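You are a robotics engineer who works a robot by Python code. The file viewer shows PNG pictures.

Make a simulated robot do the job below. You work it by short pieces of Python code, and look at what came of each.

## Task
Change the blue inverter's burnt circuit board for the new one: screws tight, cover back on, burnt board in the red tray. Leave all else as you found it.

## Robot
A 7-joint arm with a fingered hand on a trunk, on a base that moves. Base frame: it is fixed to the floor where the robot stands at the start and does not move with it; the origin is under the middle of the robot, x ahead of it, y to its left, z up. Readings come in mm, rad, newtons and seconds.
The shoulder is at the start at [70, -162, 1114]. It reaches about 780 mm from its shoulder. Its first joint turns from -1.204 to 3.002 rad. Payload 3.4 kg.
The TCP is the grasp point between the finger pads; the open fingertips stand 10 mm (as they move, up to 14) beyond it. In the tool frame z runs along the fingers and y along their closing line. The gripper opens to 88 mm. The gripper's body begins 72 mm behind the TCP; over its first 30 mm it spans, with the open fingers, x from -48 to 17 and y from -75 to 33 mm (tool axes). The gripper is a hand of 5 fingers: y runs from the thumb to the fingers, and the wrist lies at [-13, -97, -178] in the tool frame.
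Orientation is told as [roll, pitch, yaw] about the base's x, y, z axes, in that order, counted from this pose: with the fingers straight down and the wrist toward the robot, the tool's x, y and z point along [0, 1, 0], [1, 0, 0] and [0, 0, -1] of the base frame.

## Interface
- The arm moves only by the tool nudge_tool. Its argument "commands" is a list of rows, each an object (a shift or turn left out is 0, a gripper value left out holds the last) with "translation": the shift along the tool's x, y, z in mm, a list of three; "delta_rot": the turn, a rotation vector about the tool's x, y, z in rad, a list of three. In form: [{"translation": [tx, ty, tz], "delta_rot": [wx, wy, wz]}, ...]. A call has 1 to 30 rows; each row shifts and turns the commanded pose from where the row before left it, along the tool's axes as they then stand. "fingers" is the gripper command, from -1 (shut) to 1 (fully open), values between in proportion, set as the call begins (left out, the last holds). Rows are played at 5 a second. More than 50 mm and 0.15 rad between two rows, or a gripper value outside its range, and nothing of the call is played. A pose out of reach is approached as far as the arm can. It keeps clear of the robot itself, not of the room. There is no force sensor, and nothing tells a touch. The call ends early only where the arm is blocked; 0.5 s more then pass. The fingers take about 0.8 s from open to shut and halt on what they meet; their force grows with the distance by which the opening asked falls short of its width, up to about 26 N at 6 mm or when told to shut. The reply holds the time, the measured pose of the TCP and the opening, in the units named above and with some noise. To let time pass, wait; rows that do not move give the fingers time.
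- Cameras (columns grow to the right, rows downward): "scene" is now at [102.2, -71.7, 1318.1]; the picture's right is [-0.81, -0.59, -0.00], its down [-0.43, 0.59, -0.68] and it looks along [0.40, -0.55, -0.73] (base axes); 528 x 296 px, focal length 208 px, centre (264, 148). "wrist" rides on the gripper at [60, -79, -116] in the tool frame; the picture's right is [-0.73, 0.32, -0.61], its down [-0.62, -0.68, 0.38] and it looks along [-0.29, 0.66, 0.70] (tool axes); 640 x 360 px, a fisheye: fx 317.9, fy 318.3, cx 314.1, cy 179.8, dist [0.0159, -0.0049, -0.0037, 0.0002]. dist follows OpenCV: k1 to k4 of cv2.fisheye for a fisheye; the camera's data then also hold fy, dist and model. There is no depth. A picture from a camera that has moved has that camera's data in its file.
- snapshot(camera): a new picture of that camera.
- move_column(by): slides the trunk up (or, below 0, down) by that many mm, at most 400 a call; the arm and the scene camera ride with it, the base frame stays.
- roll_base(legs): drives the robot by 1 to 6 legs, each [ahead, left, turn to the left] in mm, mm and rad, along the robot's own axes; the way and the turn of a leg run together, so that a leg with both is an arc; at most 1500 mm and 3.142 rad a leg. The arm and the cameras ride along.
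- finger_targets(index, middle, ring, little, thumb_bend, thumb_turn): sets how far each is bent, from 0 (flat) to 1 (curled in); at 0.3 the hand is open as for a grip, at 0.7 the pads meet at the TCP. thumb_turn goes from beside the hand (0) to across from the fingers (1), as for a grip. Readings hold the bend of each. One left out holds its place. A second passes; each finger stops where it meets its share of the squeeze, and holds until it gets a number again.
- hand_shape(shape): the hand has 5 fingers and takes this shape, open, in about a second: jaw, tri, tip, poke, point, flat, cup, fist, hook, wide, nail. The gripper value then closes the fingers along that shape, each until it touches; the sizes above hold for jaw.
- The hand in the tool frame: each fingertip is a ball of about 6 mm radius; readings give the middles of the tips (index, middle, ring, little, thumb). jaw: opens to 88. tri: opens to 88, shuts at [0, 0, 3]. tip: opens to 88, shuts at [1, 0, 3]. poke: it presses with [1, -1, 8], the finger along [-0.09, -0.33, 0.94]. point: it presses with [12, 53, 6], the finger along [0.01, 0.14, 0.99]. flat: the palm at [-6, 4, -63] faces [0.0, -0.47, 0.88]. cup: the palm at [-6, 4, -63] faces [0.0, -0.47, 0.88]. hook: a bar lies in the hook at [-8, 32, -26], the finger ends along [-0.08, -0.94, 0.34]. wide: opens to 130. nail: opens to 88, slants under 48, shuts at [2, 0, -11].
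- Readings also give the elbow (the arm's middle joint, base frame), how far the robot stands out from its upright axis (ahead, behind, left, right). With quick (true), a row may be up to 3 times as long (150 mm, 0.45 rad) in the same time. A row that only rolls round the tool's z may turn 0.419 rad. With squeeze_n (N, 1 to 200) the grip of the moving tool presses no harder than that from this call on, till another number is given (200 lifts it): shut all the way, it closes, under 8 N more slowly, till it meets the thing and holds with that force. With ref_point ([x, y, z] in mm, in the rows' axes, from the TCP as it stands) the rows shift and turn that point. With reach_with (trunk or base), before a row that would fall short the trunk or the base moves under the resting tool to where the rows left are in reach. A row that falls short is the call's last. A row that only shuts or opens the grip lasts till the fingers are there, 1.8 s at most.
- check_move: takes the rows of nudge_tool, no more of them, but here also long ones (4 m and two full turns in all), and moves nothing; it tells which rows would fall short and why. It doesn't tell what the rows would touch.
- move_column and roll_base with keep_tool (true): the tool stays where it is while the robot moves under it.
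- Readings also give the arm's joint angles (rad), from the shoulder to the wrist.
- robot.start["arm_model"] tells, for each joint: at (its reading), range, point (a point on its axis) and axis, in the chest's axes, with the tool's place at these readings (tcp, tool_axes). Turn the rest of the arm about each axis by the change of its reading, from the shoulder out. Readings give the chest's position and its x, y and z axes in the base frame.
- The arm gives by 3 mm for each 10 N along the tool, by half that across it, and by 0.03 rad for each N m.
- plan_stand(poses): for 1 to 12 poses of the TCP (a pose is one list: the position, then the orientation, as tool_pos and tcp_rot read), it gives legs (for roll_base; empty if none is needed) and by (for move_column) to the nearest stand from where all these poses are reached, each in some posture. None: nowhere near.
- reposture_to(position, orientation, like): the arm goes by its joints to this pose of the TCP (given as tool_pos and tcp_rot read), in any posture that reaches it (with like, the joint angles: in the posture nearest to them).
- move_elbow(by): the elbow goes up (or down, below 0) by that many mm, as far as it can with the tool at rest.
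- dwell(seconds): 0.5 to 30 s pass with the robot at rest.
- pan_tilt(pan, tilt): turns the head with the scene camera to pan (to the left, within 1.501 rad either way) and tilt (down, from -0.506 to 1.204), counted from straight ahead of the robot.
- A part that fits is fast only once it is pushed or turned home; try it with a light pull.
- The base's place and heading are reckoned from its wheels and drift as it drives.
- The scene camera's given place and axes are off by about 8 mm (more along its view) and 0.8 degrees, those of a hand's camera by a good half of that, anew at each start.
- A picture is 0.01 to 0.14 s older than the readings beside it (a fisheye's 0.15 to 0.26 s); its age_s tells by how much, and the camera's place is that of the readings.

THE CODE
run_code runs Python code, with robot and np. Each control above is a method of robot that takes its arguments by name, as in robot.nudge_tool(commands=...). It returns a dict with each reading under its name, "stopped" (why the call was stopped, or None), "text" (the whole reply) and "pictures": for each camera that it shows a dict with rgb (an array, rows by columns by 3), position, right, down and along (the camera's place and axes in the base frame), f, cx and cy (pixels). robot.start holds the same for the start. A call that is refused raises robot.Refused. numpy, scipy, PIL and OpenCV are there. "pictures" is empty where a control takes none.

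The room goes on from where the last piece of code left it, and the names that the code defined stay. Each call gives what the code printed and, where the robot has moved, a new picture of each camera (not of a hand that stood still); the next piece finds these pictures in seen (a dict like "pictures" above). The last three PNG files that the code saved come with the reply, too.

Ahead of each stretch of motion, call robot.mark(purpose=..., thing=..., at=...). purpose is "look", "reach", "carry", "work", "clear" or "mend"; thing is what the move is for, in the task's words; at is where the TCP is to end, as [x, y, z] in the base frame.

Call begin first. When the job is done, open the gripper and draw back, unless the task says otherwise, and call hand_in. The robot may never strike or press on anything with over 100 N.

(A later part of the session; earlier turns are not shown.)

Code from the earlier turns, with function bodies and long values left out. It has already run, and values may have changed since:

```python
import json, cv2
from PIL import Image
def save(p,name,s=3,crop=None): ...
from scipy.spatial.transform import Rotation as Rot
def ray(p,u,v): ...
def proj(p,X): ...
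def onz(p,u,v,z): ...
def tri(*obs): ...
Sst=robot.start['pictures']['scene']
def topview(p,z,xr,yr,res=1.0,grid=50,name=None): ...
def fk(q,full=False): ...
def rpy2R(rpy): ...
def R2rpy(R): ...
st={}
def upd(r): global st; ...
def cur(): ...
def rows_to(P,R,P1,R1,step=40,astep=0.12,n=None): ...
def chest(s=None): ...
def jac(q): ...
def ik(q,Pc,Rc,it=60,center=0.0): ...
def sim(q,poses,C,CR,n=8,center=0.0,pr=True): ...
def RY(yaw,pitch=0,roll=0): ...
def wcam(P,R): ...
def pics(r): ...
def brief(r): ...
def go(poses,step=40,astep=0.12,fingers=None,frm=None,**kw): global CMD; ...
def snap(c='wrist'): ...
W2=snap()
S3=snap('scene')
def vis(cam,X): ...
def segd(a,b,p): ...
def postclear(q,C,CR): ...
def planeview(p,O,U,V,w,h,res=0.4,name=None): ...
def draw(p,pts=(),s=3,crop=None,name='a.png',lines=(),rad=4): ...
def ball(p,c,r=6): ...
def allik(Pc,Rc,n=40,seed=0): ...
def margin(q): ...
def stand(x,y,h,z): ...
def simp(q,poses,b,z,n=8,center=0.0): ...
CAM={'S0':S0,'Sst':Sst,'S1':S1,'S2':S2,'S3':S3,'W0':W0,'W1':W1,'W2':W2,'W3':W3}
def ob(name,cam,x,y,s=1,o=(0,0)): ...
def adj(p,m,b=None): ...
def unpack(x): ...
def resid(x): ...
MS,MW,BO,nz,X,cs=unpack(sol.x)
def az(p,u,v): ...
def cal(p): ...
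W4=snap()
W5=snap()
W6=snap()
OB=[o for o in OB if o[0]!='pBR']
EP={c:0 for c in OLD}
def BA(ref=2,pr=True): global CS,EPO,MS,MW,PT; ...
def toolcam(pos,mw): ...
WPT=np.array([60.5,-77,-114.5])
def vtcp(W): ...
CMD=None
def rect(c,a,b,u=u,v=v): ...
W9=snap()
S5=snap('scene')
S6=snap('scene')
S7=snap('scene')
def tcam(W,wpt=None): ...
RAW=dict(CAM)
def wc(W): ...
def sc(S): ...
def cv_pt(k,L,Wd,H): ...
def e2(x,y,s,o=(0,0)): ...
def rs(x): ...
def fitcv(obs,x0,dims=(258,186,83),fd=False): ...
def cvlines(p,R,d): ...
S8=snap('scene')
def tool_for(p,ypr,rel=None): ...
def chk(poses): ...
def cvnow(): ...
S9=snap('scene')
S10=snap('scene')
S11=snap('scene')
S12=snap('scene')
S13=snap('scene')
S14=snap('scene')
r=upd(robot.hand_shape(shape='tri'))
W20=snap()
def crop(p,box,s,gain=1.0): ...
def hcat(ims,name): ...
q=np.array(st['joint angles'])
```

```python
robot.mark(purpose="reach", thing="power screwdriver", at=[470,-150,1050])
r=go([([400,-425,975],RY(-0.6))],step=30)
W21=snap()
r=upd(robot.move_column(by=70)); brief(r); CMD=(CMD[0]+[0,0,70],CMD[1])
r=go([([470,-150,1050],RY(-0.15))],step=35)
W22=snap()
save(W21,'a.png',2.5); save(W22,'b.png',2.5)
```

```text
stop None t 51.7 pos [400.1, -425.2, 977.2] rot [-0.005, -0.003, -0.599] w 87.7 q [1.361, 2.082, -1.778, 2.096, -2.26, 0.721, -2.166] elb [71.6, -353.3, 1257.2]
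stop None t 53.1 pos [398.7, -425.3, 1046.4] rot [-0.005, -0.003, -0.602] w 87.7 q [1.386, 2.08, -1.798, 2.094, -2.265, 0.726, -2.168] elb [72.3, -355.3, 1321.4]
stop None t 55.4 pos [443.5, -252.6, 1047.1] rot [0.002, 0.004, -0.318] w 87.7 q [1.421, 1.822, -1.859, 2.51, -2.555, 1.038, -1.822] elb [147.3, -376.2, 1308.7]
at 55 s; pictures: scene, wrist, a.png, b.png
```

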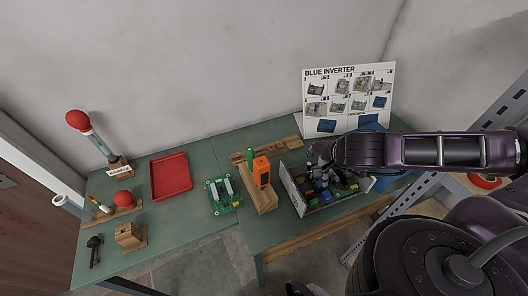

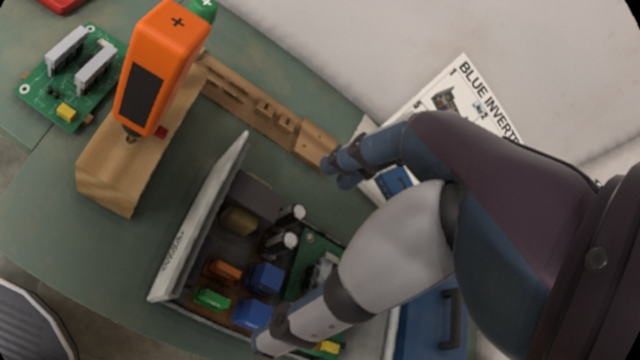

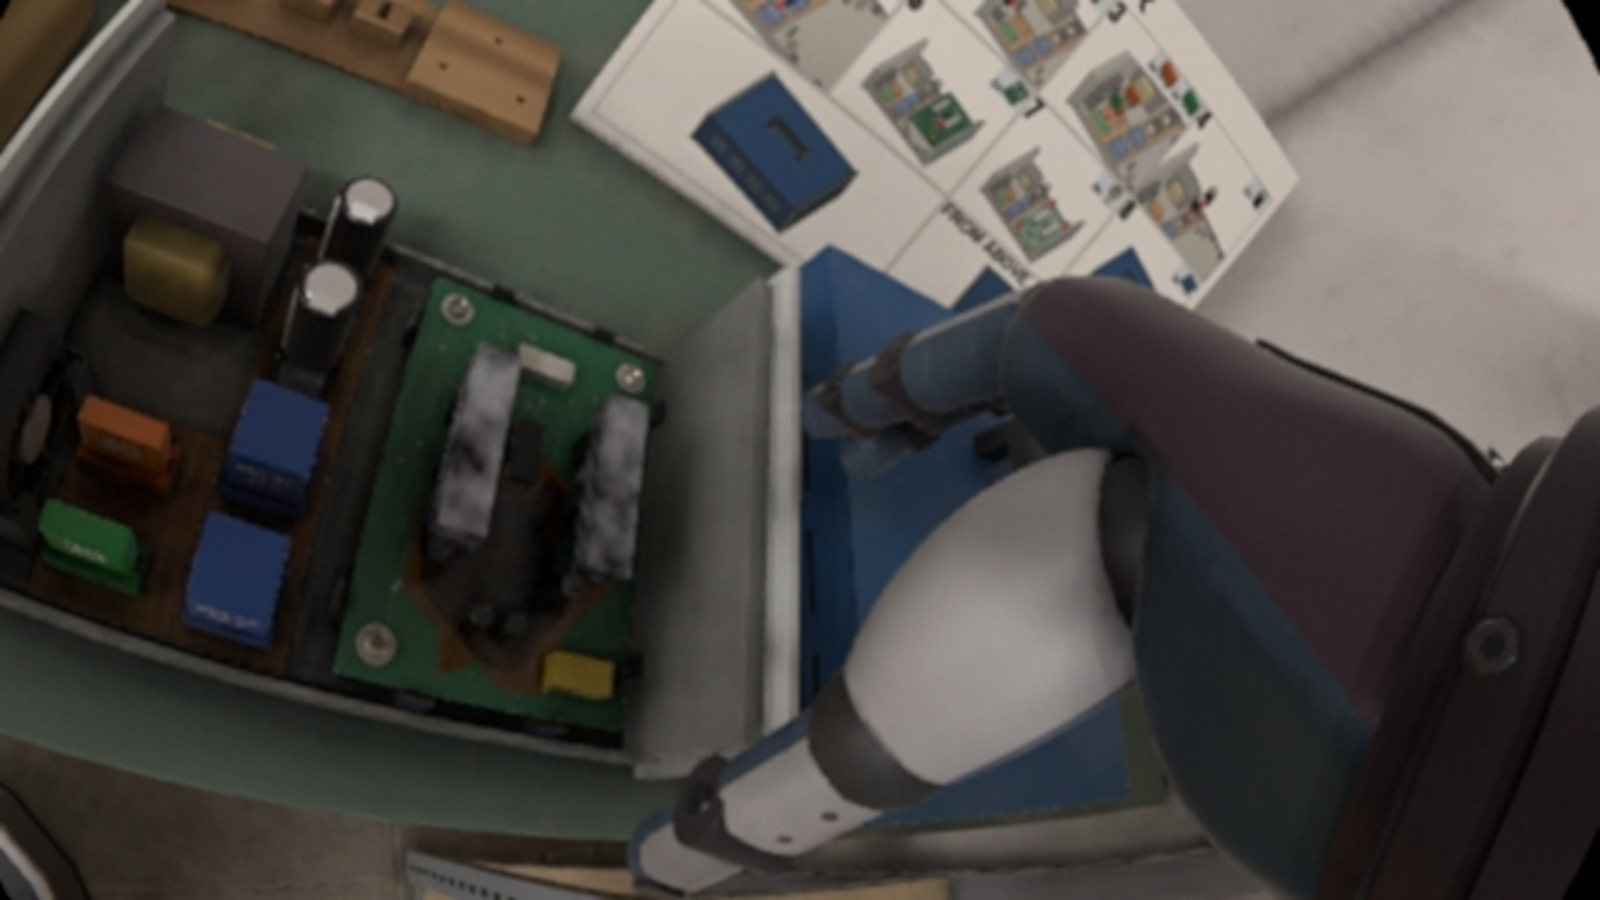

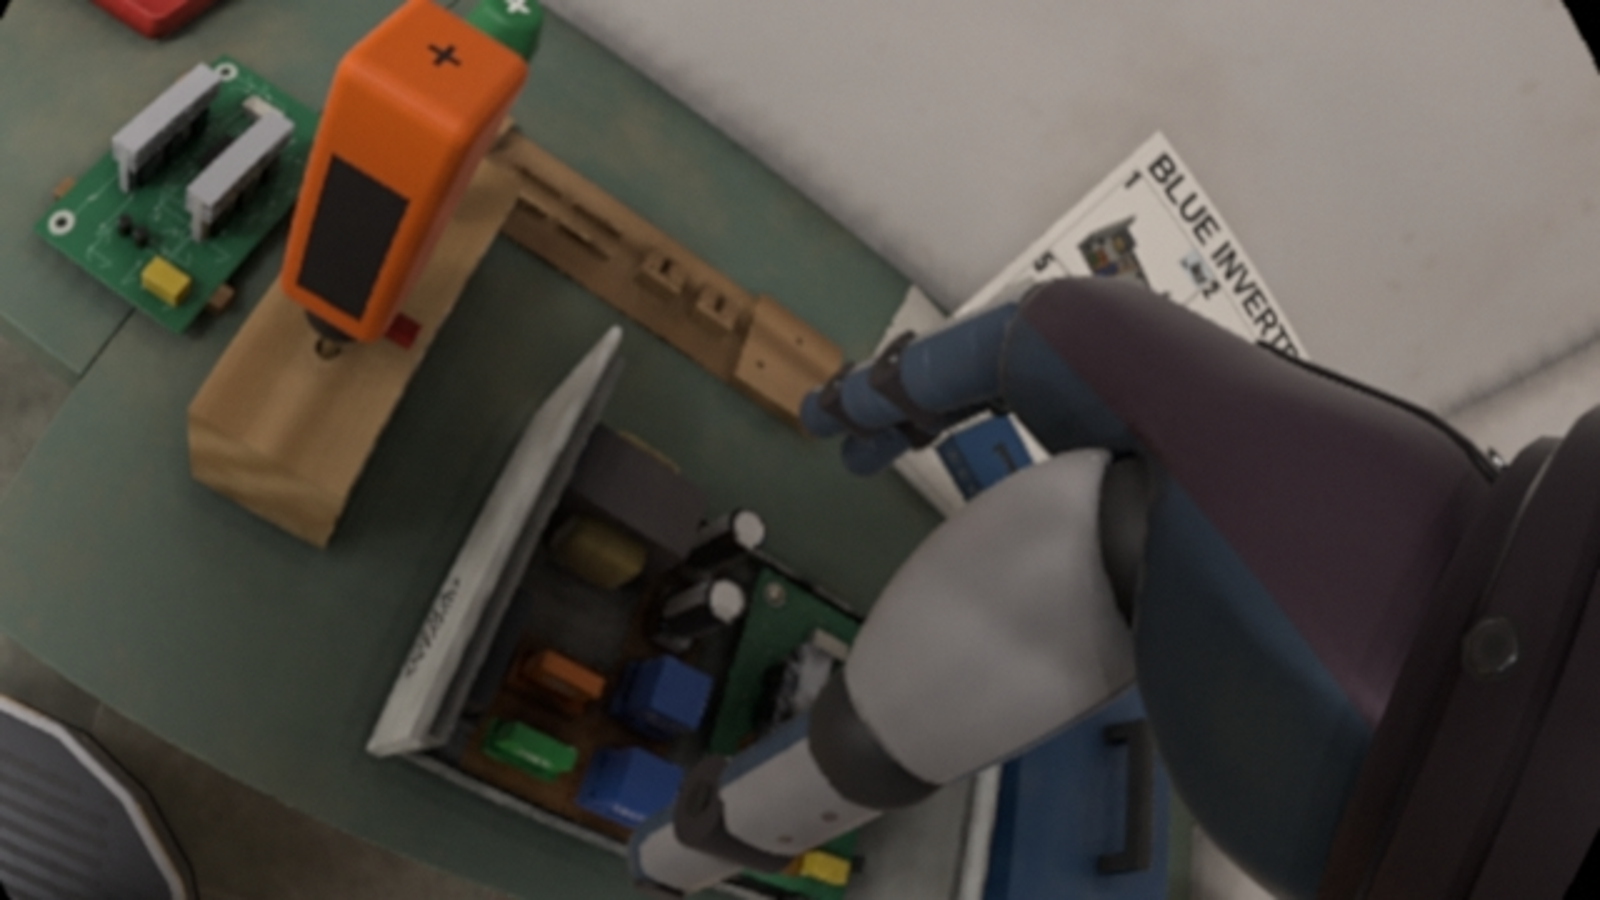

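```python
print(st['text']); CMD=None
def acam(W):
    """mean of the given camera place and the one from the tool reading"""
    t=tcam(W); q=dict(t); q['position']=(t['position']+W['position'])/2
    Rm=Rot.from_matrix([np.stack([c['right'],c['down'],c['along']],1) for c in (t,W)]).mean().as_matrix(); q['right'],q['down'],q['along']=Rm.T
    return q
RAW.update(W20=W20,W21=W21,W22=W22); EP.update(W20=2,W21=2,W22=2)
for c in RAW:
    CAM[c]=acam(RAW[c]) if c[0]=='W' else RAW[c]
for n,x,y in [('rh1',194,144),('rh2',93,146),('rh3',152,78),('shBL',263,131),('sBL',196,477),('sBR',421,461),('bBL',160,447),('bBR',446,431),('cap1',33,432),('cap2',38,578),('kLb',226,551),('kLb2',280,545),('kLf',273,798),('kLf2',329,790),('kRb',396,532),('kRb2',447,525),('kRf2',501,749),('pBRt',572,287),('cFLt',603,208),('cBLt',903,240)]: ob(n,'W20',x,y,2.5)
for n,x,y in [('rh1',520,99),('rh2',443,65),('rh3',498,41),('shBL',571,117),('shTR',1299,179),('sBL',457,307),('sBR',630,377),('sFL',376,643),('bBL',437,277),('bBR',661,363),('bFL',333,672),('cap1',368,200),('cap2',331,286),('kLb',479,343),('kLb2',521,357),('kLf',437,525),('kLf2',488,540),('kRb',611,393),('kRb2',648,405),('kRf2',630,579),('cFLt',828,245)]: ob(n,'W21',x,y,2.5)
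for n,x,y in [('rh2',760,364),('rh3',799,341),('shTL',1158,130),('sBL',773,593),('bBL',761,567),('cap1',749,528),('cap2',727,599),('or+',444,56),('gr+',516,5),('hFL',61,222),('hBL',225,72),('hole_o',328,348),('blkFRb',324,548),('pBL',617,325),('pFL',367,749),('padTL',335,155),('padTR',408,201),('padBR',359,321),('padBL',296,282),('seam',80,376)]: ob(n,'W22',x,y,2.5)
for n,x,y in [('padTL',250,570),('padTR',449,659),('padBR',333,803),('padBL',168,730)]: ob(n,'W2',x,y,7,(100,140))
for n,x,y in [('padTL',895-846,335),('padTR',1014-846,460),('padBR',1054-846,803),('padBL',938-846,690)]: ob(n,'W5',x,y,7,(0,0))
for n,x,y in [('padTR',294,75),('padBR',233,420),('padBL',127,325)]: ob(n,'W4',x,y,7,(50,0))
ob('sBL','W11',166,549,2); ob('cap1','W11',56,547,2); ob('cap2','W11',68,646,2); ob('bBL','W11',141,527,2); ob('kLb','W11',191,619,2); ob('kLb2','W11',228,615,2)
for n,x,y in [('sFL',233,797),('sBL',84,590),('sBR',212,547)]: ob(n,'S14',x,y,7,(310,70))
CAM['S14']=RAW['S14']=S14; EP['S14']=2
BA(pr=['sBL','sBR','sFL','bBL','bBR','bFL','cap1','cap2','kLb','kLb2','kLf','kLf2','kRb','kRb2','kRf2','rh1','rh2','rh3','or+','gr+','hole_o','padTL','padTR','padBR','padBL','hFL','hBL','hBR','cFLt','pBL','pFL','red','blkFRb','seam'])
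for c in CAM:
    if c[0]=='W':
        P,R=RAW[c]['tcp']; print(c,R.T@(CS[c]['position']-P), R.T@(RAW[c]['position']-P))
```

```text
time_s: 55.4
tool_pos: [443.5, -252.6, 1047.1]
tcp_rot: [0.002, 0.004, -0.318]
width: 87.7
shape: tri
bend: [0.3, 0.3, 0.95, 0.96, 0.3, 0.97]
fingertips: [[7.0, 49.5, 1.6], [-6.8, 50.7, 3.5], [-21.0, -5.7, -46.1], [-30.8, -8.0, -51.7], [0.3, -50.2, 1.2]]
joint angles: [1.421, 1.822, -1.859, 2.51, -2.555, 1.038, -1.822]
elbow: [147.3, -376.2, 1308.7]
out of reach, approached as far as the arm can: row 6 (row 6: joint 4 at its end (1 is at the shoulder); short by 11.0 mm and 0.017 rad)
joints allow a turn about the tool's z of: [0.0, -0.698]
trunk travel left (down, up): [-792.0, 148.0]
robot x, y, heading: [126.6, 88.7, 0.004]
stands out: [377.0, 261.0, 261.0, 538.0]
chest position: [125.9, 85.6, 1306.6]
chest axes: [[1.0, 0.0022, 0.0004], [-0.0022, 1.0, 0.0024], [-0.0004, -0.0024, 1.0]]
head pan, tilt: [-0.548, 0.848]
MS [ 8.344  8.948  5.706 -0.002  0.003  0.009] MW [-0.137 -0.594  2.59   0.001  0.001 -0.003] epochs [[-0.24814936434028476, -1.1964735088161067, 0.0007324378151666259], [-0.28260120257109583, -0.8936521197117083, -0.0009092777689666991], [8.3268790656597075e-19, 2.126699097617092e-18, -3.3723895696372163e-21]]
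bBL [ 565.5 -395.1  826.3] [('W20', 0.1), ('W21', 0.2), ('W22', 0.4), ('W11', 0.2)]
bBR [ 541.9 -494.5  835.2] [('W20', 0.4), ('W21', 0.4)]
blkFRb [ 502.3 -177.   804.3] [('W4', 0.2), ('W5', 1.3), ('W6', 0.3), ('W22', 0.3)]
cFLt [ 599.5 -565.3  881.3] [('W20', 0.1), ('W21', 0.1)]
cap1 [ 560.  -356.5  869.6] [('W20', 1.9), ('W21', 0.5), ('W22', 0.1), ('W11', 0.4)]
cap2 [ 521.4 -349.3  869.6] [('W20', 1.7), ('W21', 0.2), ('W22', 0.4), ('W11', 0.9)]
gr+ [ 640.5 -153.8  996.7] [('S3', 0.1), ('W0', 0.3), ('W2', 0.2), ('W22', 0.1)]
hBL [724.5  -3.6 813.3] [('S3', 0.3), ('W0', 0.3), ('W1', 0.4), ('W2', 0.4), ('W22', 0.2)]
hBR [712.7 -83.1 813.5] [('S3', 0.1), ('W1', 0.3), ('W2', 0.2), ('W5', 0.2)]
hFL [590.   16.6 813.6] [('S3', 0.3), ('W0', 0.3), ('W1', 0.2), ('W2', 0.1), ('W4', 0.3), ('W22', 0.3)]
hole_o [ 557.5 -147.9  870.2] [('W4', 0.5), ('W5', 0.1), ('W6', 0.3), ('W22', 0.9)]
kLb [ 516.9 -404.4  860.2] [('W20', 0.3), ('W21', 0.2), ('W11', 0.2)]
kLb2 [ 513.7 -420.2  861.2] [('W20', 0.4), ('W21', 0.6), ('W11', 0.6)]
kLf [ 450.2 -391.6  859.9] [('W20', 0.3), ('W21', 0.3)]
kLf2 [ 446.3 -407.1  862.4] [('W20', 0.8), ('W21', 0.8)]
kRb [ 506.7 -455.2  861.3] [('W20', 0.2), ('W21', 0.3)]
kRb2 [ 504.  -470.8  862. ] [('W20', 0.3), ('W21', 0.4)]
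kRf2 [ 436.7 -457.7  861.9] [('W20', 0.1), ('W21', 0.2)]
or+ [ 558.  -149.6 1027.2] [('S3', 0.7), ('W2', 0.2), ('S2', 1.1), ('W5', 0.3), ('W22', 0.3)]
pBL [ 607.4 -255.9  903.2] [('W4', 0.1), ('W5', 0.4), ('W6', 0.3), ('W22', 0.6)]
pFL [ 421.4 -211.   868.9] [('W4', 7.4), ('W5', 0.1), ('W22', 4.9)]
padBL [ 538.1 -134.   934.3] [('W22', 0.7), ('W2', 0.1), ('W5', 0.3), ('W4', 0.2)]
padBR [ 535.9 -158.9  933.1] [('W22', 0.3), ('W2', 0.3), ('W5', 0.3), ('W4', 0.2)]
padTL [ 538.2 -135.   997.1] [('W22', 0.4), ('W2', 1.1), ('W5', 0.3)]
padTR [ 535.9 -159.3  996.3] [('W22', 0.1), ('W2', 0.1), ('W5', 0.5), ('W4', 0.5)]
red [ 557.  -173.9  906.1] [('W4', 0.4), ('W5', 0.2), ('W6', 0.2)]
rh1 [ 702.8 -430.7  813. ] [('S3', 0.4), ('W2', 0.6), ('W3', 0.2), ('W4', 0.1), ('W5', 0.2), ('W6', 0.4), ('W7', 0.3), ('W11', 0.2), ('W20', 0.2), ('W21', 0.1)]
rh2 [ 709.5 -385.3  813.4] [('W4', 0.1), ('W5', 0.1), ('W6', 0.1), ('W2', 0.4), ('W11', 0.3), ('W20', 0.5), ('W21', 0.2), ('W22', 0.1)]
rh3 [ 745.7 -413.9  813.2] [('W4', 0.3), ('W5', 0.1), ('W6', 0.5), ('W2', 0.4), ('W3', 0.2), ('W11', 0.4), ('W20', 0.1), ('W21', 0.2), ('W22', 0.2)]
sBL [ 552.1 -404.4  827.3] [('W20', 0.5), ('W21', 0.5), ('W22', 0.6), ('W11', 0.2), ('S14', 0.1)]
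sBR [ 536.4 -483.8  827.3] [('W20', 0.3), ('W21', 0.3), ('S14', 0.3)]
sFL [ 419.3 -379.1  824.4] [('W21', 0.0), ('S14', 0.1)]
seam [531.6 -33.2 797.3] [('W1', 1.6), ('W2', 0.2), ('S2', 1.4), ('W22', 0.3)]
W0 [  57.153  -76.391 -112.152] [  57.593  -78.211 -112.372]
W1 [  58.873  -76.314 -114.015] [  60.654  -77.19  -115.064]
W2 [  58.352  -75.298 -114.324] [  59.636  -78.249 -117.019]
W3 [  58.766  -75.65  -112.43 ] [  59.964  -78.79  -114.559]
W4 [  60.186  -78.369 -114.183] [  61.426  -77.034 -114.764]
W5 [  60.188  -74.004 -112.436] [  61.37   -76.563 -114.963]
W6 [  59.203  -77.205 -117.121] [  59.133  -76.595 -114.672]
W7 [  59.701  -75.261 -114.966] [  59.02   -78.534 -114.918]
W11 [  60.605  -75.96  -113.384] [  60.553  -77.89  -116.484]
W20 [  59.025  -77.828 -113.898] [  60.099  -78.405 -114.438]
W21 [  59.621  -76.804 -113.926] [  60.032  -77.597 -115.135]
W22 [  59.054  -75.995 -114.154] [  59.302  -76.231 -115.378]
at 55 s; pictures: none, as the robot has not moved
```

```python
OB=[o for o in OB if not(o[0]=='pFL' and o[1]=='W22')]
hcat([topview(CS[c],1027.2,(520,595),(-187,-112),0.15,10) for c in ('W2','W22','W5')],'a.png')
a=topview(CS['W20'],826,(390,590),(-520,-340),0.2,20); b=topview(CS['W21'],826,(390,590),(-520,-340),0.2,20)
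Image.fromarray(np.clip(np.hstack([a,b])*1.7,0,255).astype(np.uint8)).save('b.png')
topview(CS['W2'],813.5,(560,760),(-120,60),0.2,20,'c.png');
```

```text
at 55 s; pictures: a.png, b.png, c.png
```

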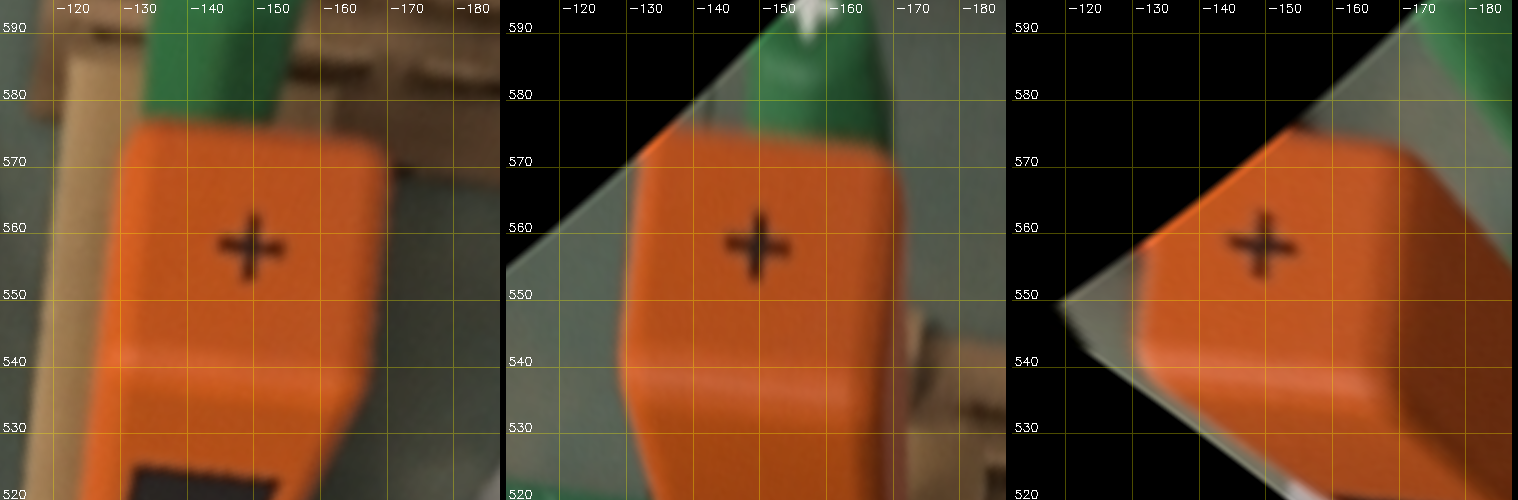

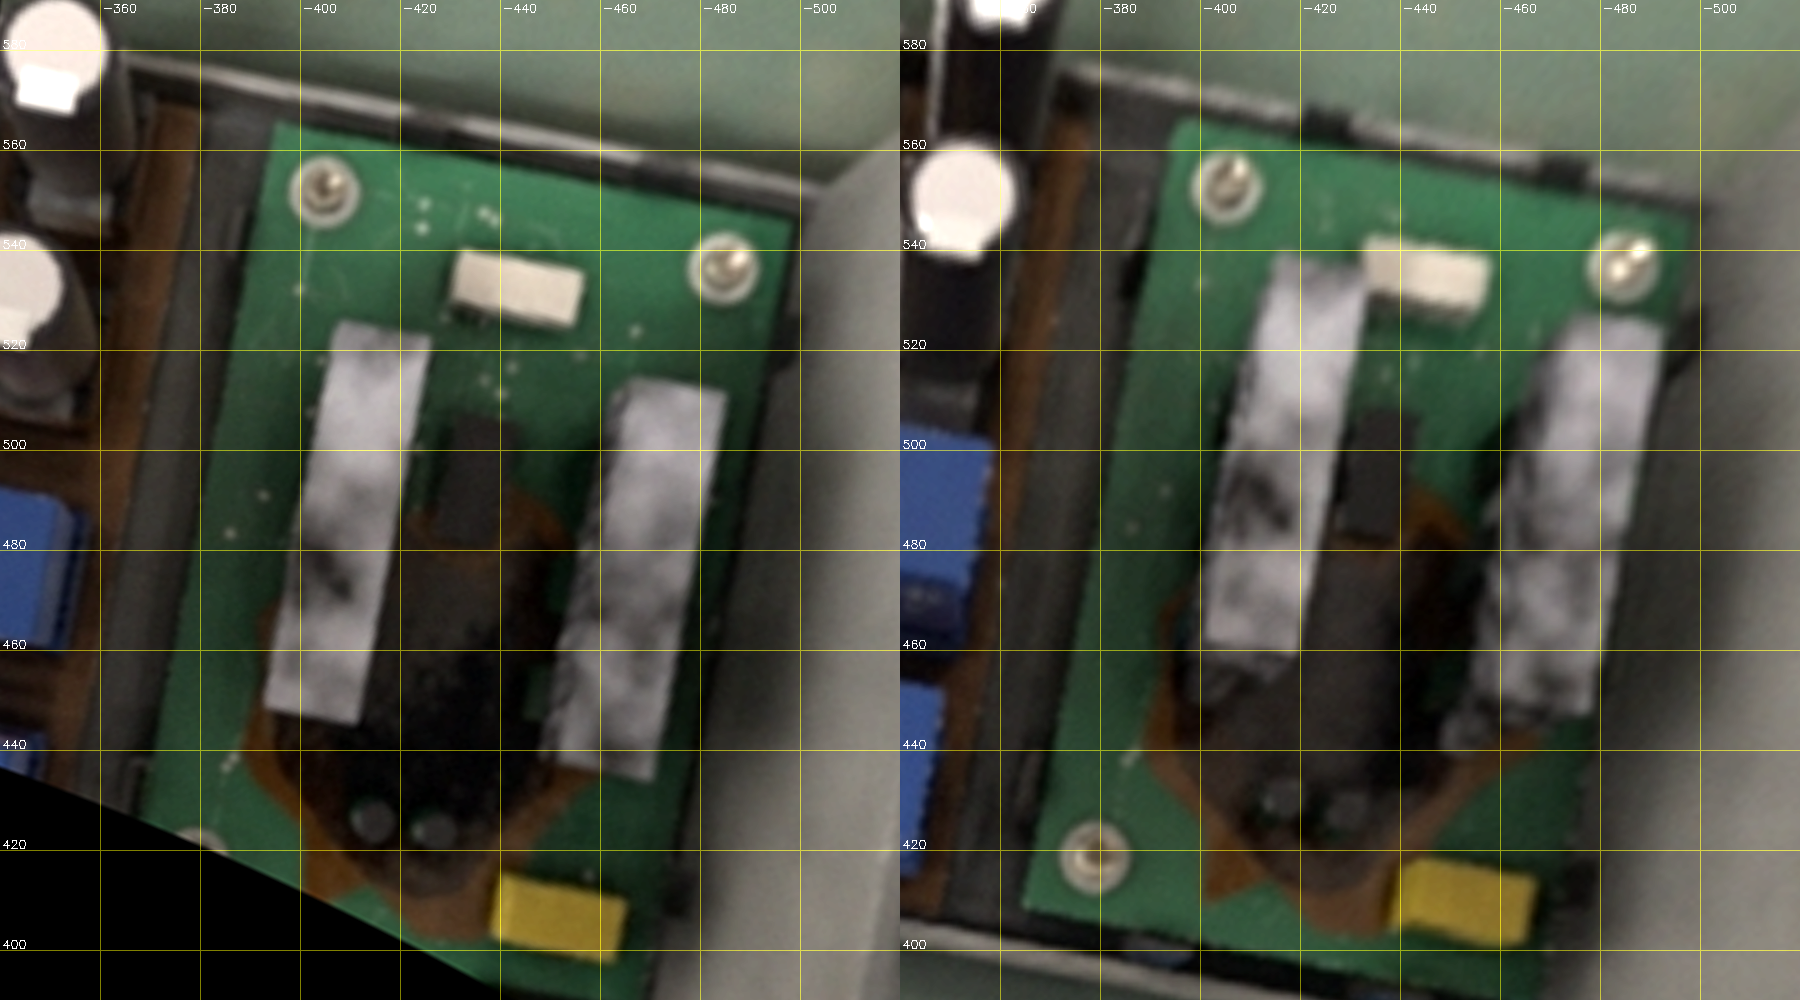

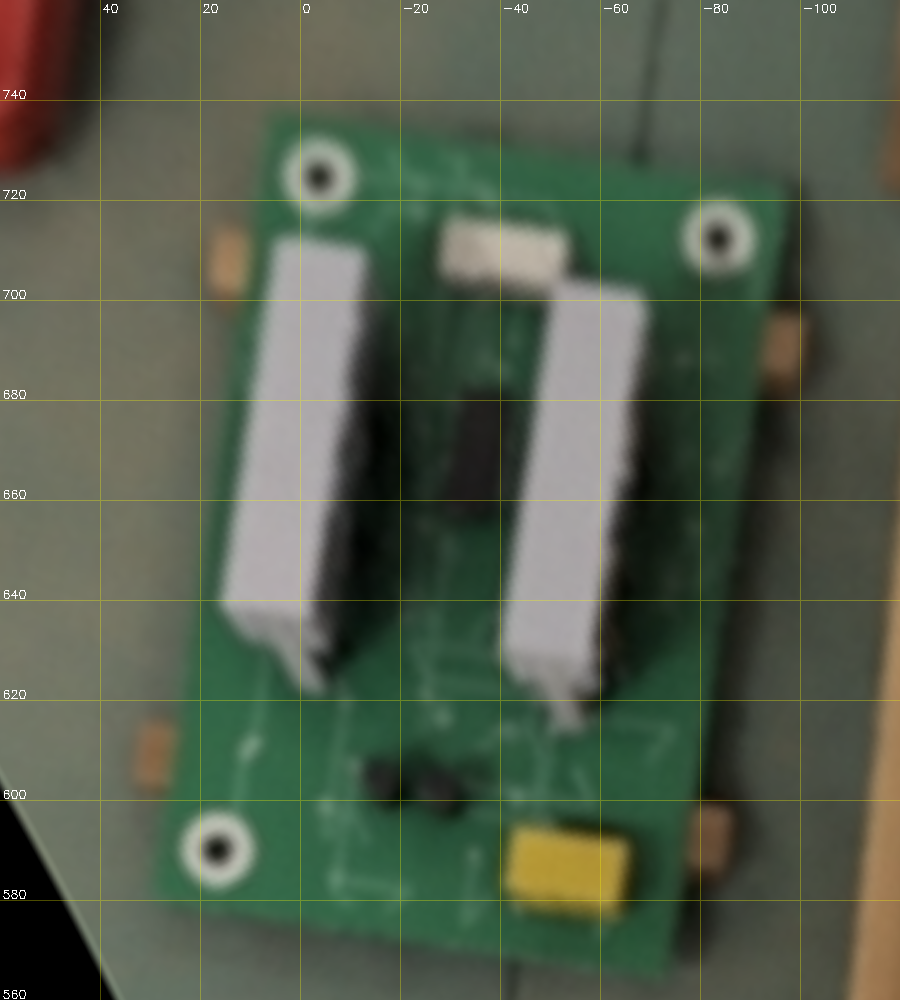

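```python
for nm,a,b in [('bot front',(1030-636,562),(372,545)),('bot back',(1075-636,520),(405,515)),('top back',(1073-636,480),(407,492)),('top front',(1025-636,515),(372,512))]:
    print(nm,tri((CS['W6'],*e2(*a,7)),(CS['W4'],*e2(*b,7,(50,0)))))
YD=-0.09; ud=np.array([np.cos(YD),np.sin(YD),0]); vd=np.array([-np.sin(YD),np.cos(YD),0]); DA=np.array([557.6,-148.4,0])
def box(c,a,b,z0,z1,u=ud,v=vd):
    c=np.array([c[0],c[1],0.]); r0=rect(c+[0,0,z0],a,b,u,v); r1=rect(c+[0,0,z1],a,b,u,v)
    return [r0,r1]+[[r0[i],r1[i]] for i in range(4)]
L=box(DA,20,20,922,1027)+box(DA-4*vd,5,27,902,910)
ims=[draw(CS['S14'],[],14,(240,150,280,190),None,L),draw(CS['Sst'],[],14,(112,140,152,180),None,L),draw(CS['S0'],[],14,(295,140,335,180),None,L)]
hcat(ims,'a.png')
hcat([draw(CS['W6'],[],8,(0,30,80,100),None,L),draw(CS['W22'],[],8,(100,90,180,160),None,L),draw(CS['W4'],[],8,(55,25,125,95),None,L)],'b.png')
Sx=snap('scene'); hcat([draw(sc(Sx),[],16,(240,160,285,200),None,L),crop(Sx,(240,160,285,200),16)],'c.png')
```

```text
bot front (array([ 553.108, -177.232,  902.641]), [0.1, 0.1])
bot back (array([ 559.543, -178.678,  904.967]), [0.2, 0.2])
top back (array([ 559.443, -178.165,  910.854]), [0.3, 0.3])
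top front (array([ 553.906, -175.607,  908.708]), [0.0, 0.0])
at 55 s; pictures: a.png, b.png, c.png
```

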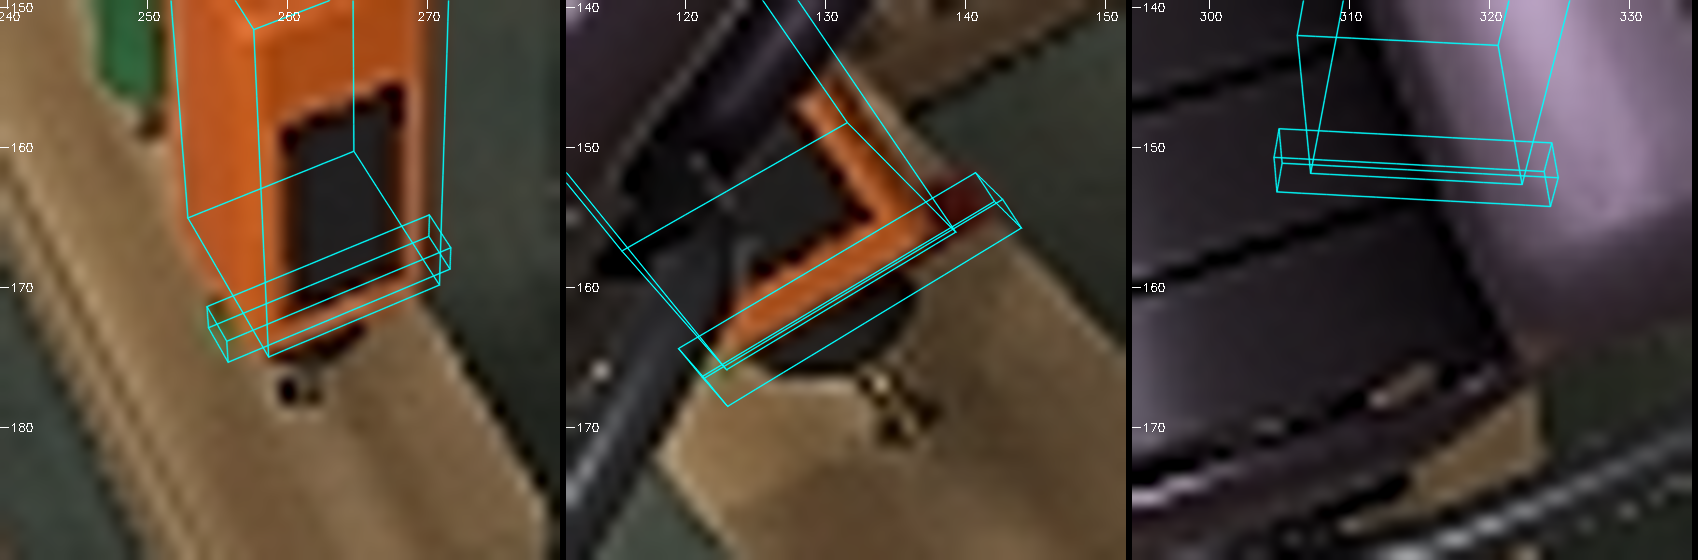

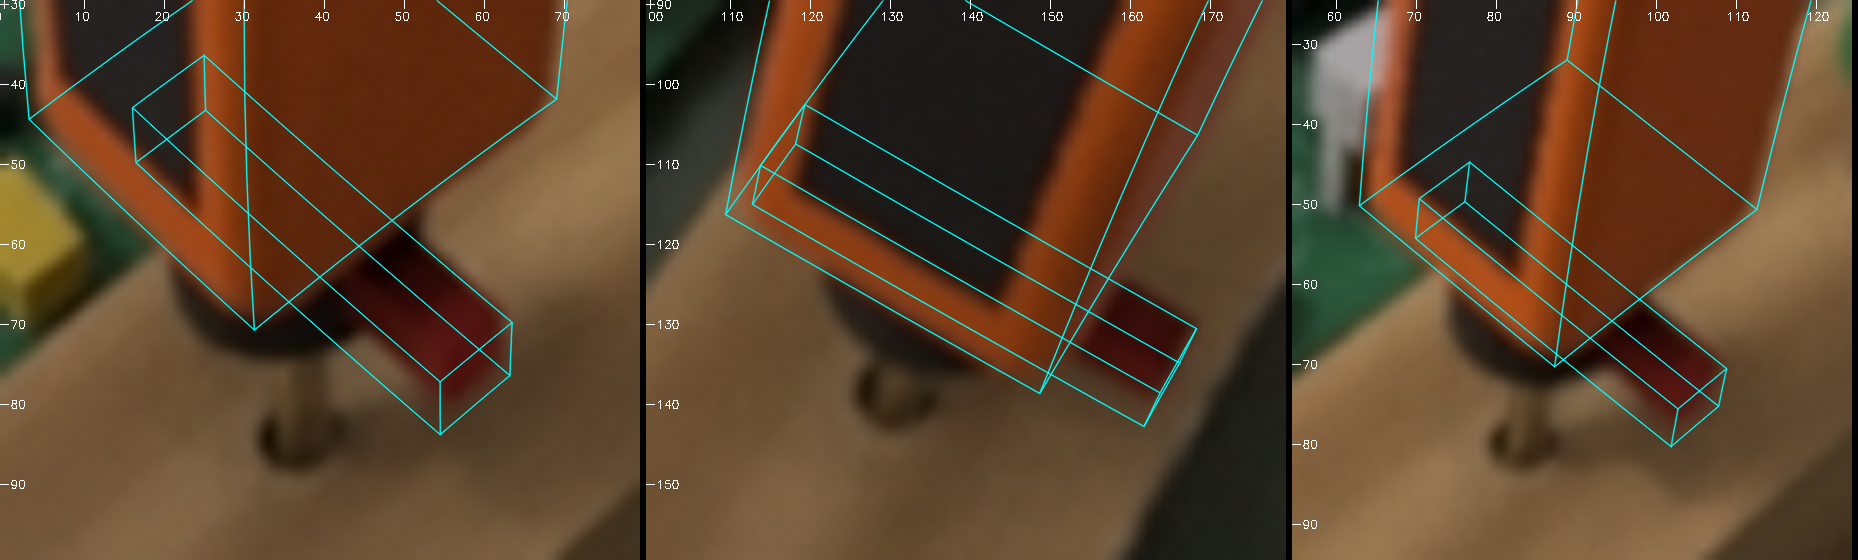

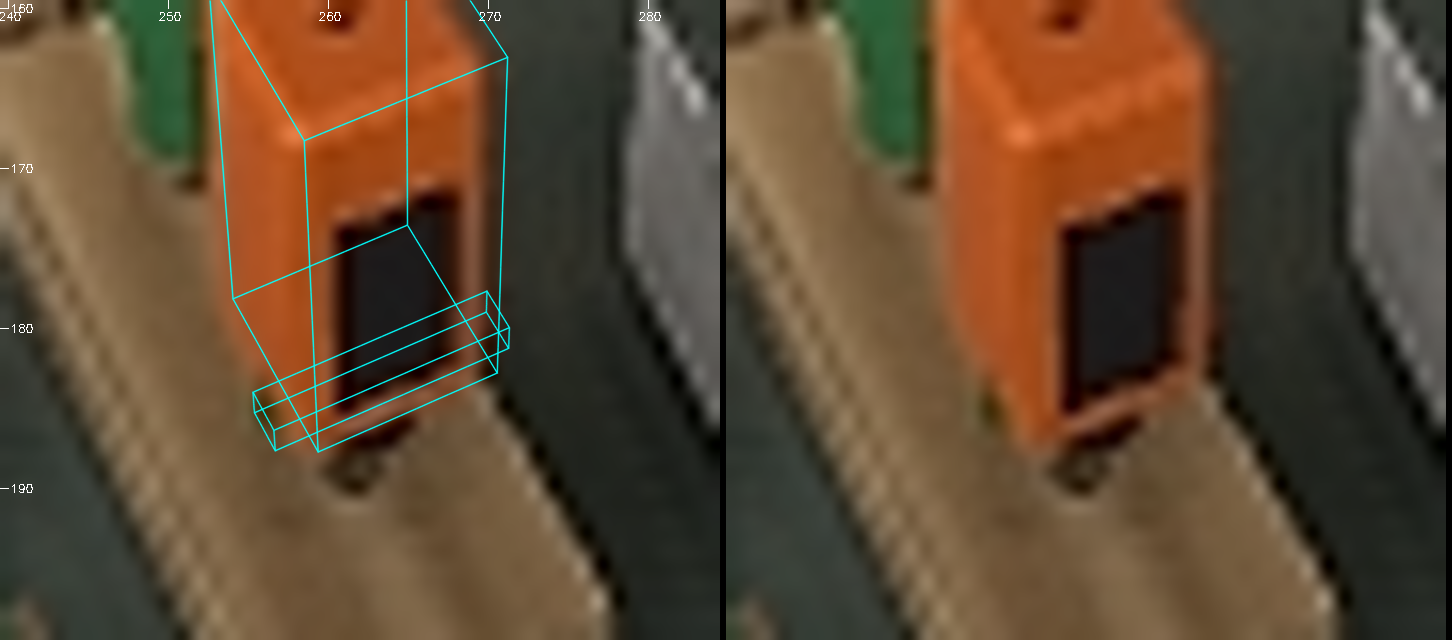

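```python
def RDrv(yaw,r=-0.2): return rpy2R([r,0,yaw])
DT0=np.array([557.8,-149.0,987])
C,CR=chest(); q=np.array(st['joint angles'])
seq=[('above',DT0+[0,0,65],RDrv(YD)),('drv',DT0,RDrv(YD)),('up',DT0+[0,0,100],RDrv(YD)),('s up',[552,-404,1090],RDrv(-0.45)),('BL',[552,-404,1000],RDrv(-0.45)),('park',[709,-385,990],RDrv(-0.45)),('BR',[536,-484,1000],RDrv(-0.45)),('park',[745,-414,990],RDrv(-0.45)),('FLup',[419,-379,1070],RDrv(-0.45)),('FL',[419,-379,1000],RDrv(-0.45))]
simp(q,seq,(126.7,87,0.004),C[2])
chk([s[1:] for s in seq[:5]])
```

```text
above q [ 1.49  1.16 -1.81  2.33 -2.5   1.4  -1.79] elb [ 345. -345. 1288.] err 0.0 0.0 post 141
   drv q [ 1.33  1.1  -1.88  2.23 -2.69  1.31 -1.69] elb [ 355. -336. 1261.] err 0.0 0.0 post 187
   up q [ 1.69  1.17 -1.9   2.36 -2.37  1.41 -1.8 ] elb [ 344. -346. 1316.] err 0.0 0.0 post 185
   s up q [ 1.75  1.6  -1.89  1.86 -2.23  1.11 -2.3 ] elb [ 218. -382. 1302.] err 0.0 0.0 post 141
   BL q [ 1.59  1.51 -2.05  1.77 -2.42  0.86 -2.04] elb [ 243. -379. 1295.] err 0.0 0.0 post 141
   park q [ 1.5   0.96 -2.03  1.06 -2.06  0.72 -2.23] elb [ 395. -310. 1280.] err 0.0 0.0 post 142
   BR q [ 1.6   1.56 -2.08  1.51 -2.22  0.65 -2.35] elb [ 227. -381. 1294.] err 0.0 0.0 post 126
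   park q [ 1.39  0.75 -1.97  0.54 -1.65  0.63 -2.71] elb [ 435. -263. 1252.] err 0.0 0.0 post 135
   FLup q [ 2.05  2.11 -2.09  2.29 -2.37  1.27 -2.46] elb [  82. -351. 1231.] err 0.0 0.0 post 142
   FL q [ 2.09  2.11 -2.38  2.2  -2.58  1.09 -2.35] elb [  85. -349. 1219.] err 0.0 0.0 post 190
every row is in reach
fingertips at the last pose, as now bent (base frame): [[601.0, -420.0, 999.0], [595.0, -433.0, 1001.0], [543.0, -412.0, 1052.0], [539.0, -419.0, 1060.0], [508.0, -383.0, 1001.0]]
at 55 s; pictures: scene, wrist
```

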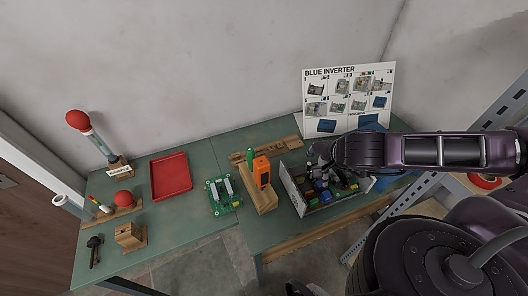

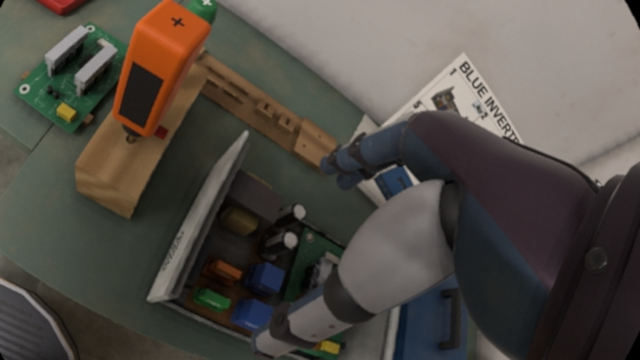

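```python
def go(poses,step=40,astep=0.12,fingers=None,frm=None,quiet=False,**kw):
    global CMD
    P,R=frm if frm is not None else (CMD if CMD is not None else cur())
    rows=[]
    for ps in poses:
        P1,R1=np.array(ps[0],float),ps[1]
        s=ps[2] if len(ps)>2 else step
        rows+=rows_to(P,R,P1,R1,s,astep); P,R=P1,R1
    assert len(rows)<=30,len(rows)
    if fingers is not None: kw['fingers']=fingers
    r=upd(robot.nudge_tool(commands=rows,**kw)); CMD=(P,R)
    if not quiet: brief(r)
    bad=[l for l in r['text'].split('\n') if 'out of reach' in l or 'blocked' in l or 'short' in l]
    if r['stopped'] or bad: print('!!',r['stopped'],bad); CMD=None
    return r
RR=-0.17
robot.mark(purpose="reach", thing="power screwdriver", at=DT0.tolist())
r=go([(DT0+[0,0,66],RDrv(YD,RR))],step=30,fingers=0.55)
r=upd(robot.finger_targets(ring=0.36,little=0.36)); print(r['fingertips'],r['bend'],r['tool_pos'])
W23=snap()
def wc(W): return adj(acam(W),MW)
draw(wc(W23),[[558,-149.6,1027.2]],2.5,None,'a.png',box(DA+[0.3,-1,0],20,20,922,1027)); print(vtcp(W23)[0])
```

```text
stop None t 57.5 pos [561.3, -149.2, 1054.9] rot [-0.173, -0.001, -0.093] w 65.8 q [1.531, 1.169, -1.827, 2.325, -2.468, 1.368, -1.785] elb [343.2, -346.8, 1293.4]
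[[8.2, 40.1, 2.9], [-7.3, 40.5, 3.1], [-21.6, 11.1, -18.2], [-31.7, 4.8, -28.6], [1.1, -41.2, 2.6]] [0.39, 0.39, 0.74, 0.77, 0.4, 0.98] [561.1, -149.4, 1054.9]
[ 561.32  -152.483 1053.019]
at 59 s; pictures: scene, wrist, a.png
```

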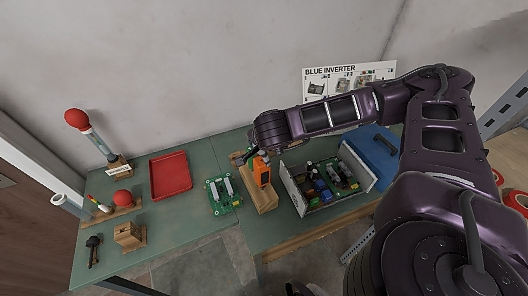

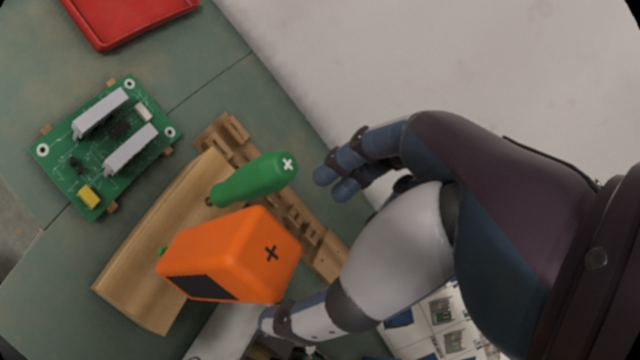

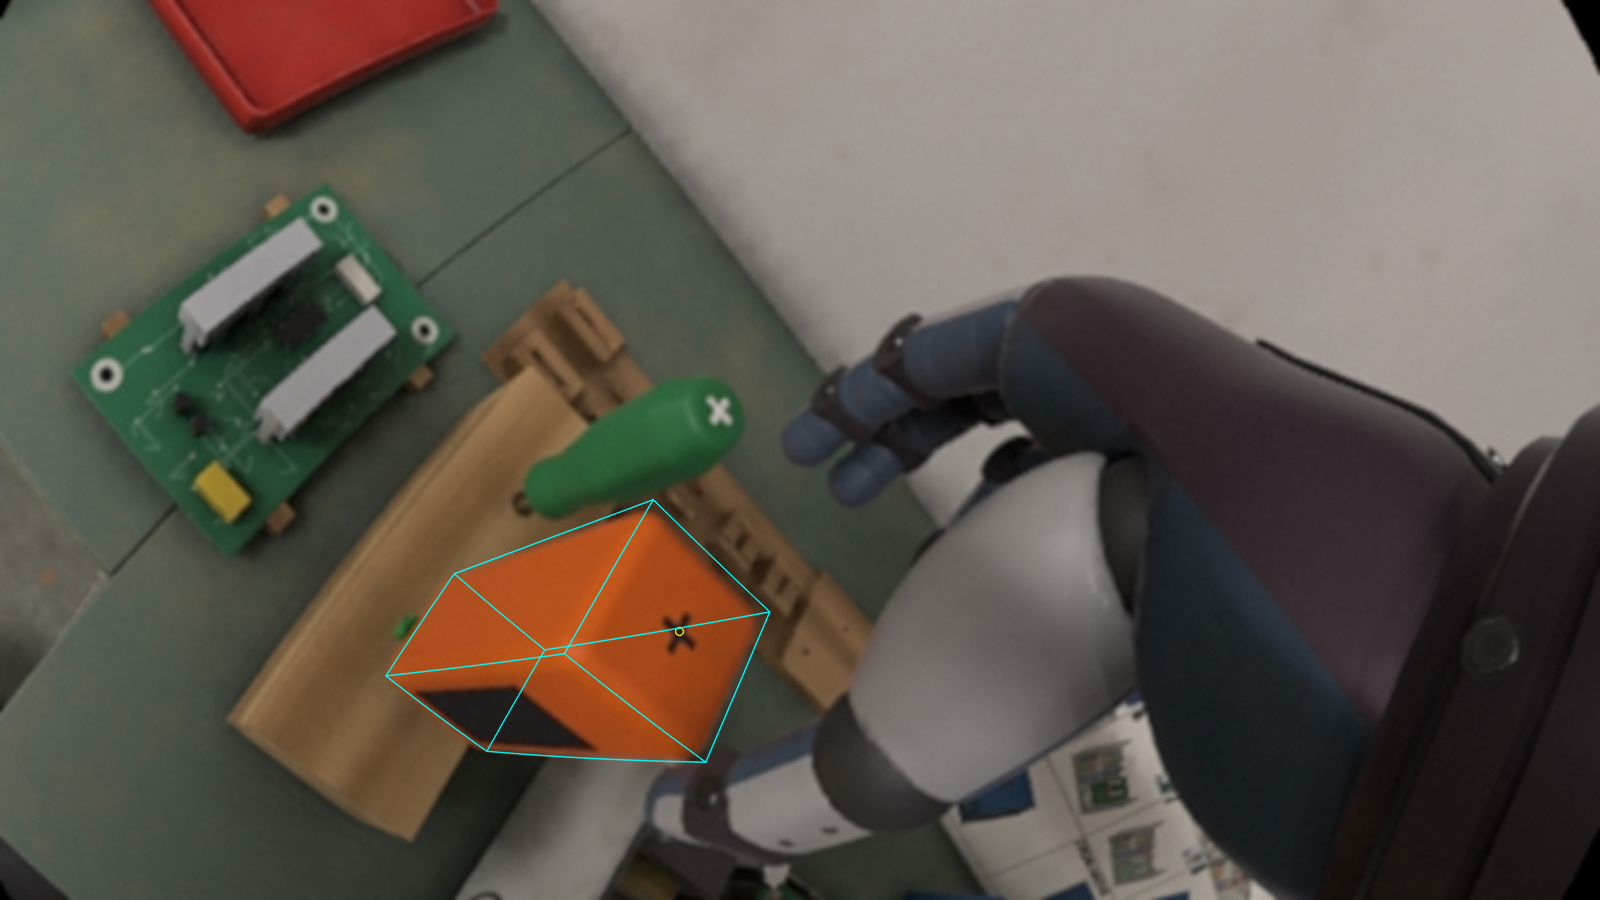

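```python
CMD=cur()
r=go([(DT0+[0,0,42],RDrv(YD,RR))],step=8); print(r['fingertips'],r['bend'])
W24=snap()
draw(wc(W24),[[558,-149.6,1027.2]],2.5,None,'a.png',box(DA+[0.3,-1,0],20,20,922,1027)); print(vtcp(W24)[0])
```

```text
stop None t 60.2 pos [556.2, -148.7, 1028.4] rot [-0.173, -0.001, -0.093] w 66.3 q [1.461, 1.157, -1.854, 2.309, -2.557, 1.342, -1.74] elb [345.1, -340.4, 1277.8]
[[8.2, 40.1, 2.9], [-7.3, 40.5, 3.1], [-23.3, 33.6, -1.9], [-31.9, 16.4, -14.7], [1.2, -40.9, 1.8]] [0.39, 0.39, 0.46, 0.65, 0.41, 0.98]
[ 559.546 -150.112 1027.63 ]
at 60 s; pictures: scene, wrist, a.png
```

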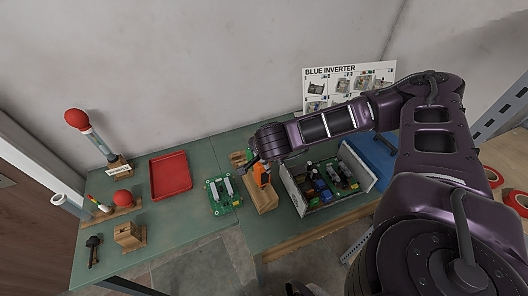

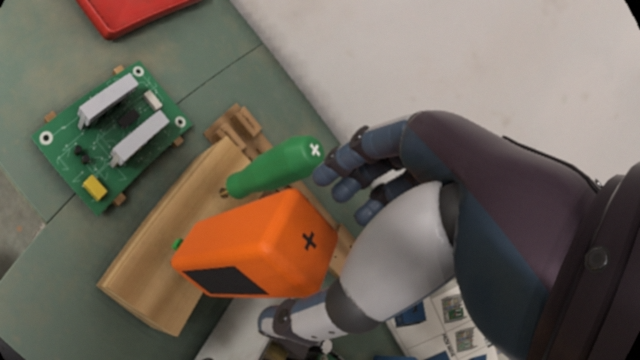

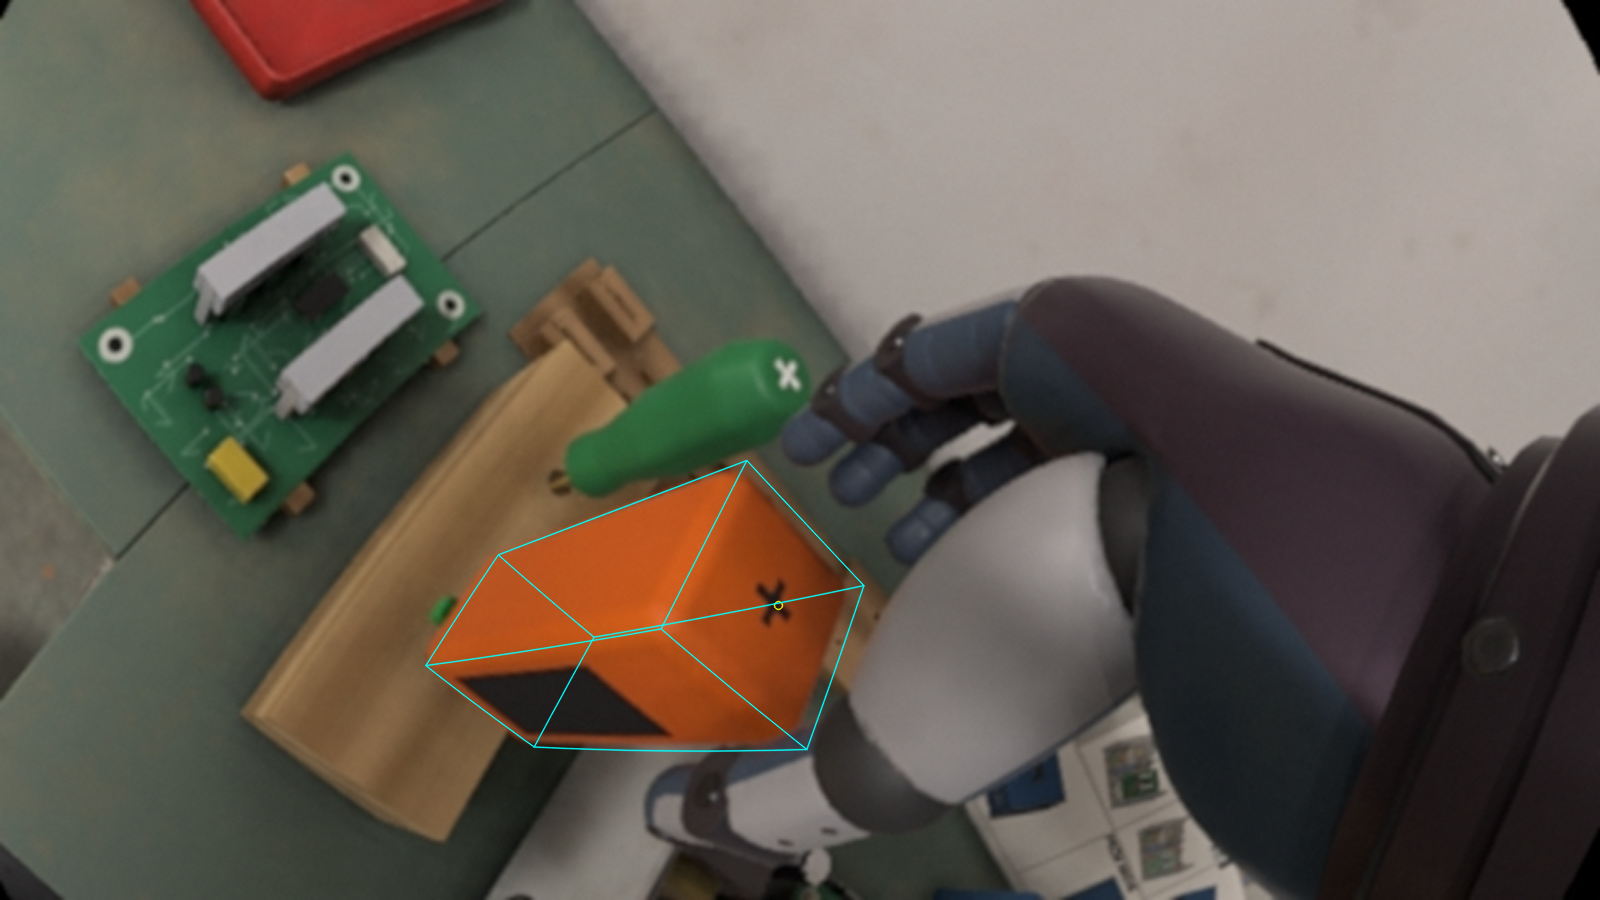

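```python
TC=toolcam(WPT,MW)
def relz(W,u,v,z):
    """world offset from the TCP of the point seen at (u,v) lying at height z"""
    P,R=W['tcp']; o,d=ray(TC,u,v); o=R@o; d=R@d; return o+d*((z-P[2])-o[2])/d[2]
for W,(x,y) in ((W23,(679,633)),(W24,(772,602))):
    d=relz(W,*e2(x,y,2.5),1027.2); print(d,W['tcp'][0]+d, wc(W)['position']-W['tcp'][0]-W['tcp'][1]@WPT)
print(np.abs(seen['wrist']['rgb'].astype(int)-W24['rgb']).mean())
```

```text
[ -3.129   1.129 -27.7  ] [ 557.971 -148.271 1027.2  ] [-0.004 -2.085 -0.904]
[ 0.085  1.505 -1.2  ] [ 556.285 -147.195 1027.2  ] [ 1.498 -1.235 -0.402]
9.535789930555556
at 60 s; pictures: none, as the robot has not moved
```

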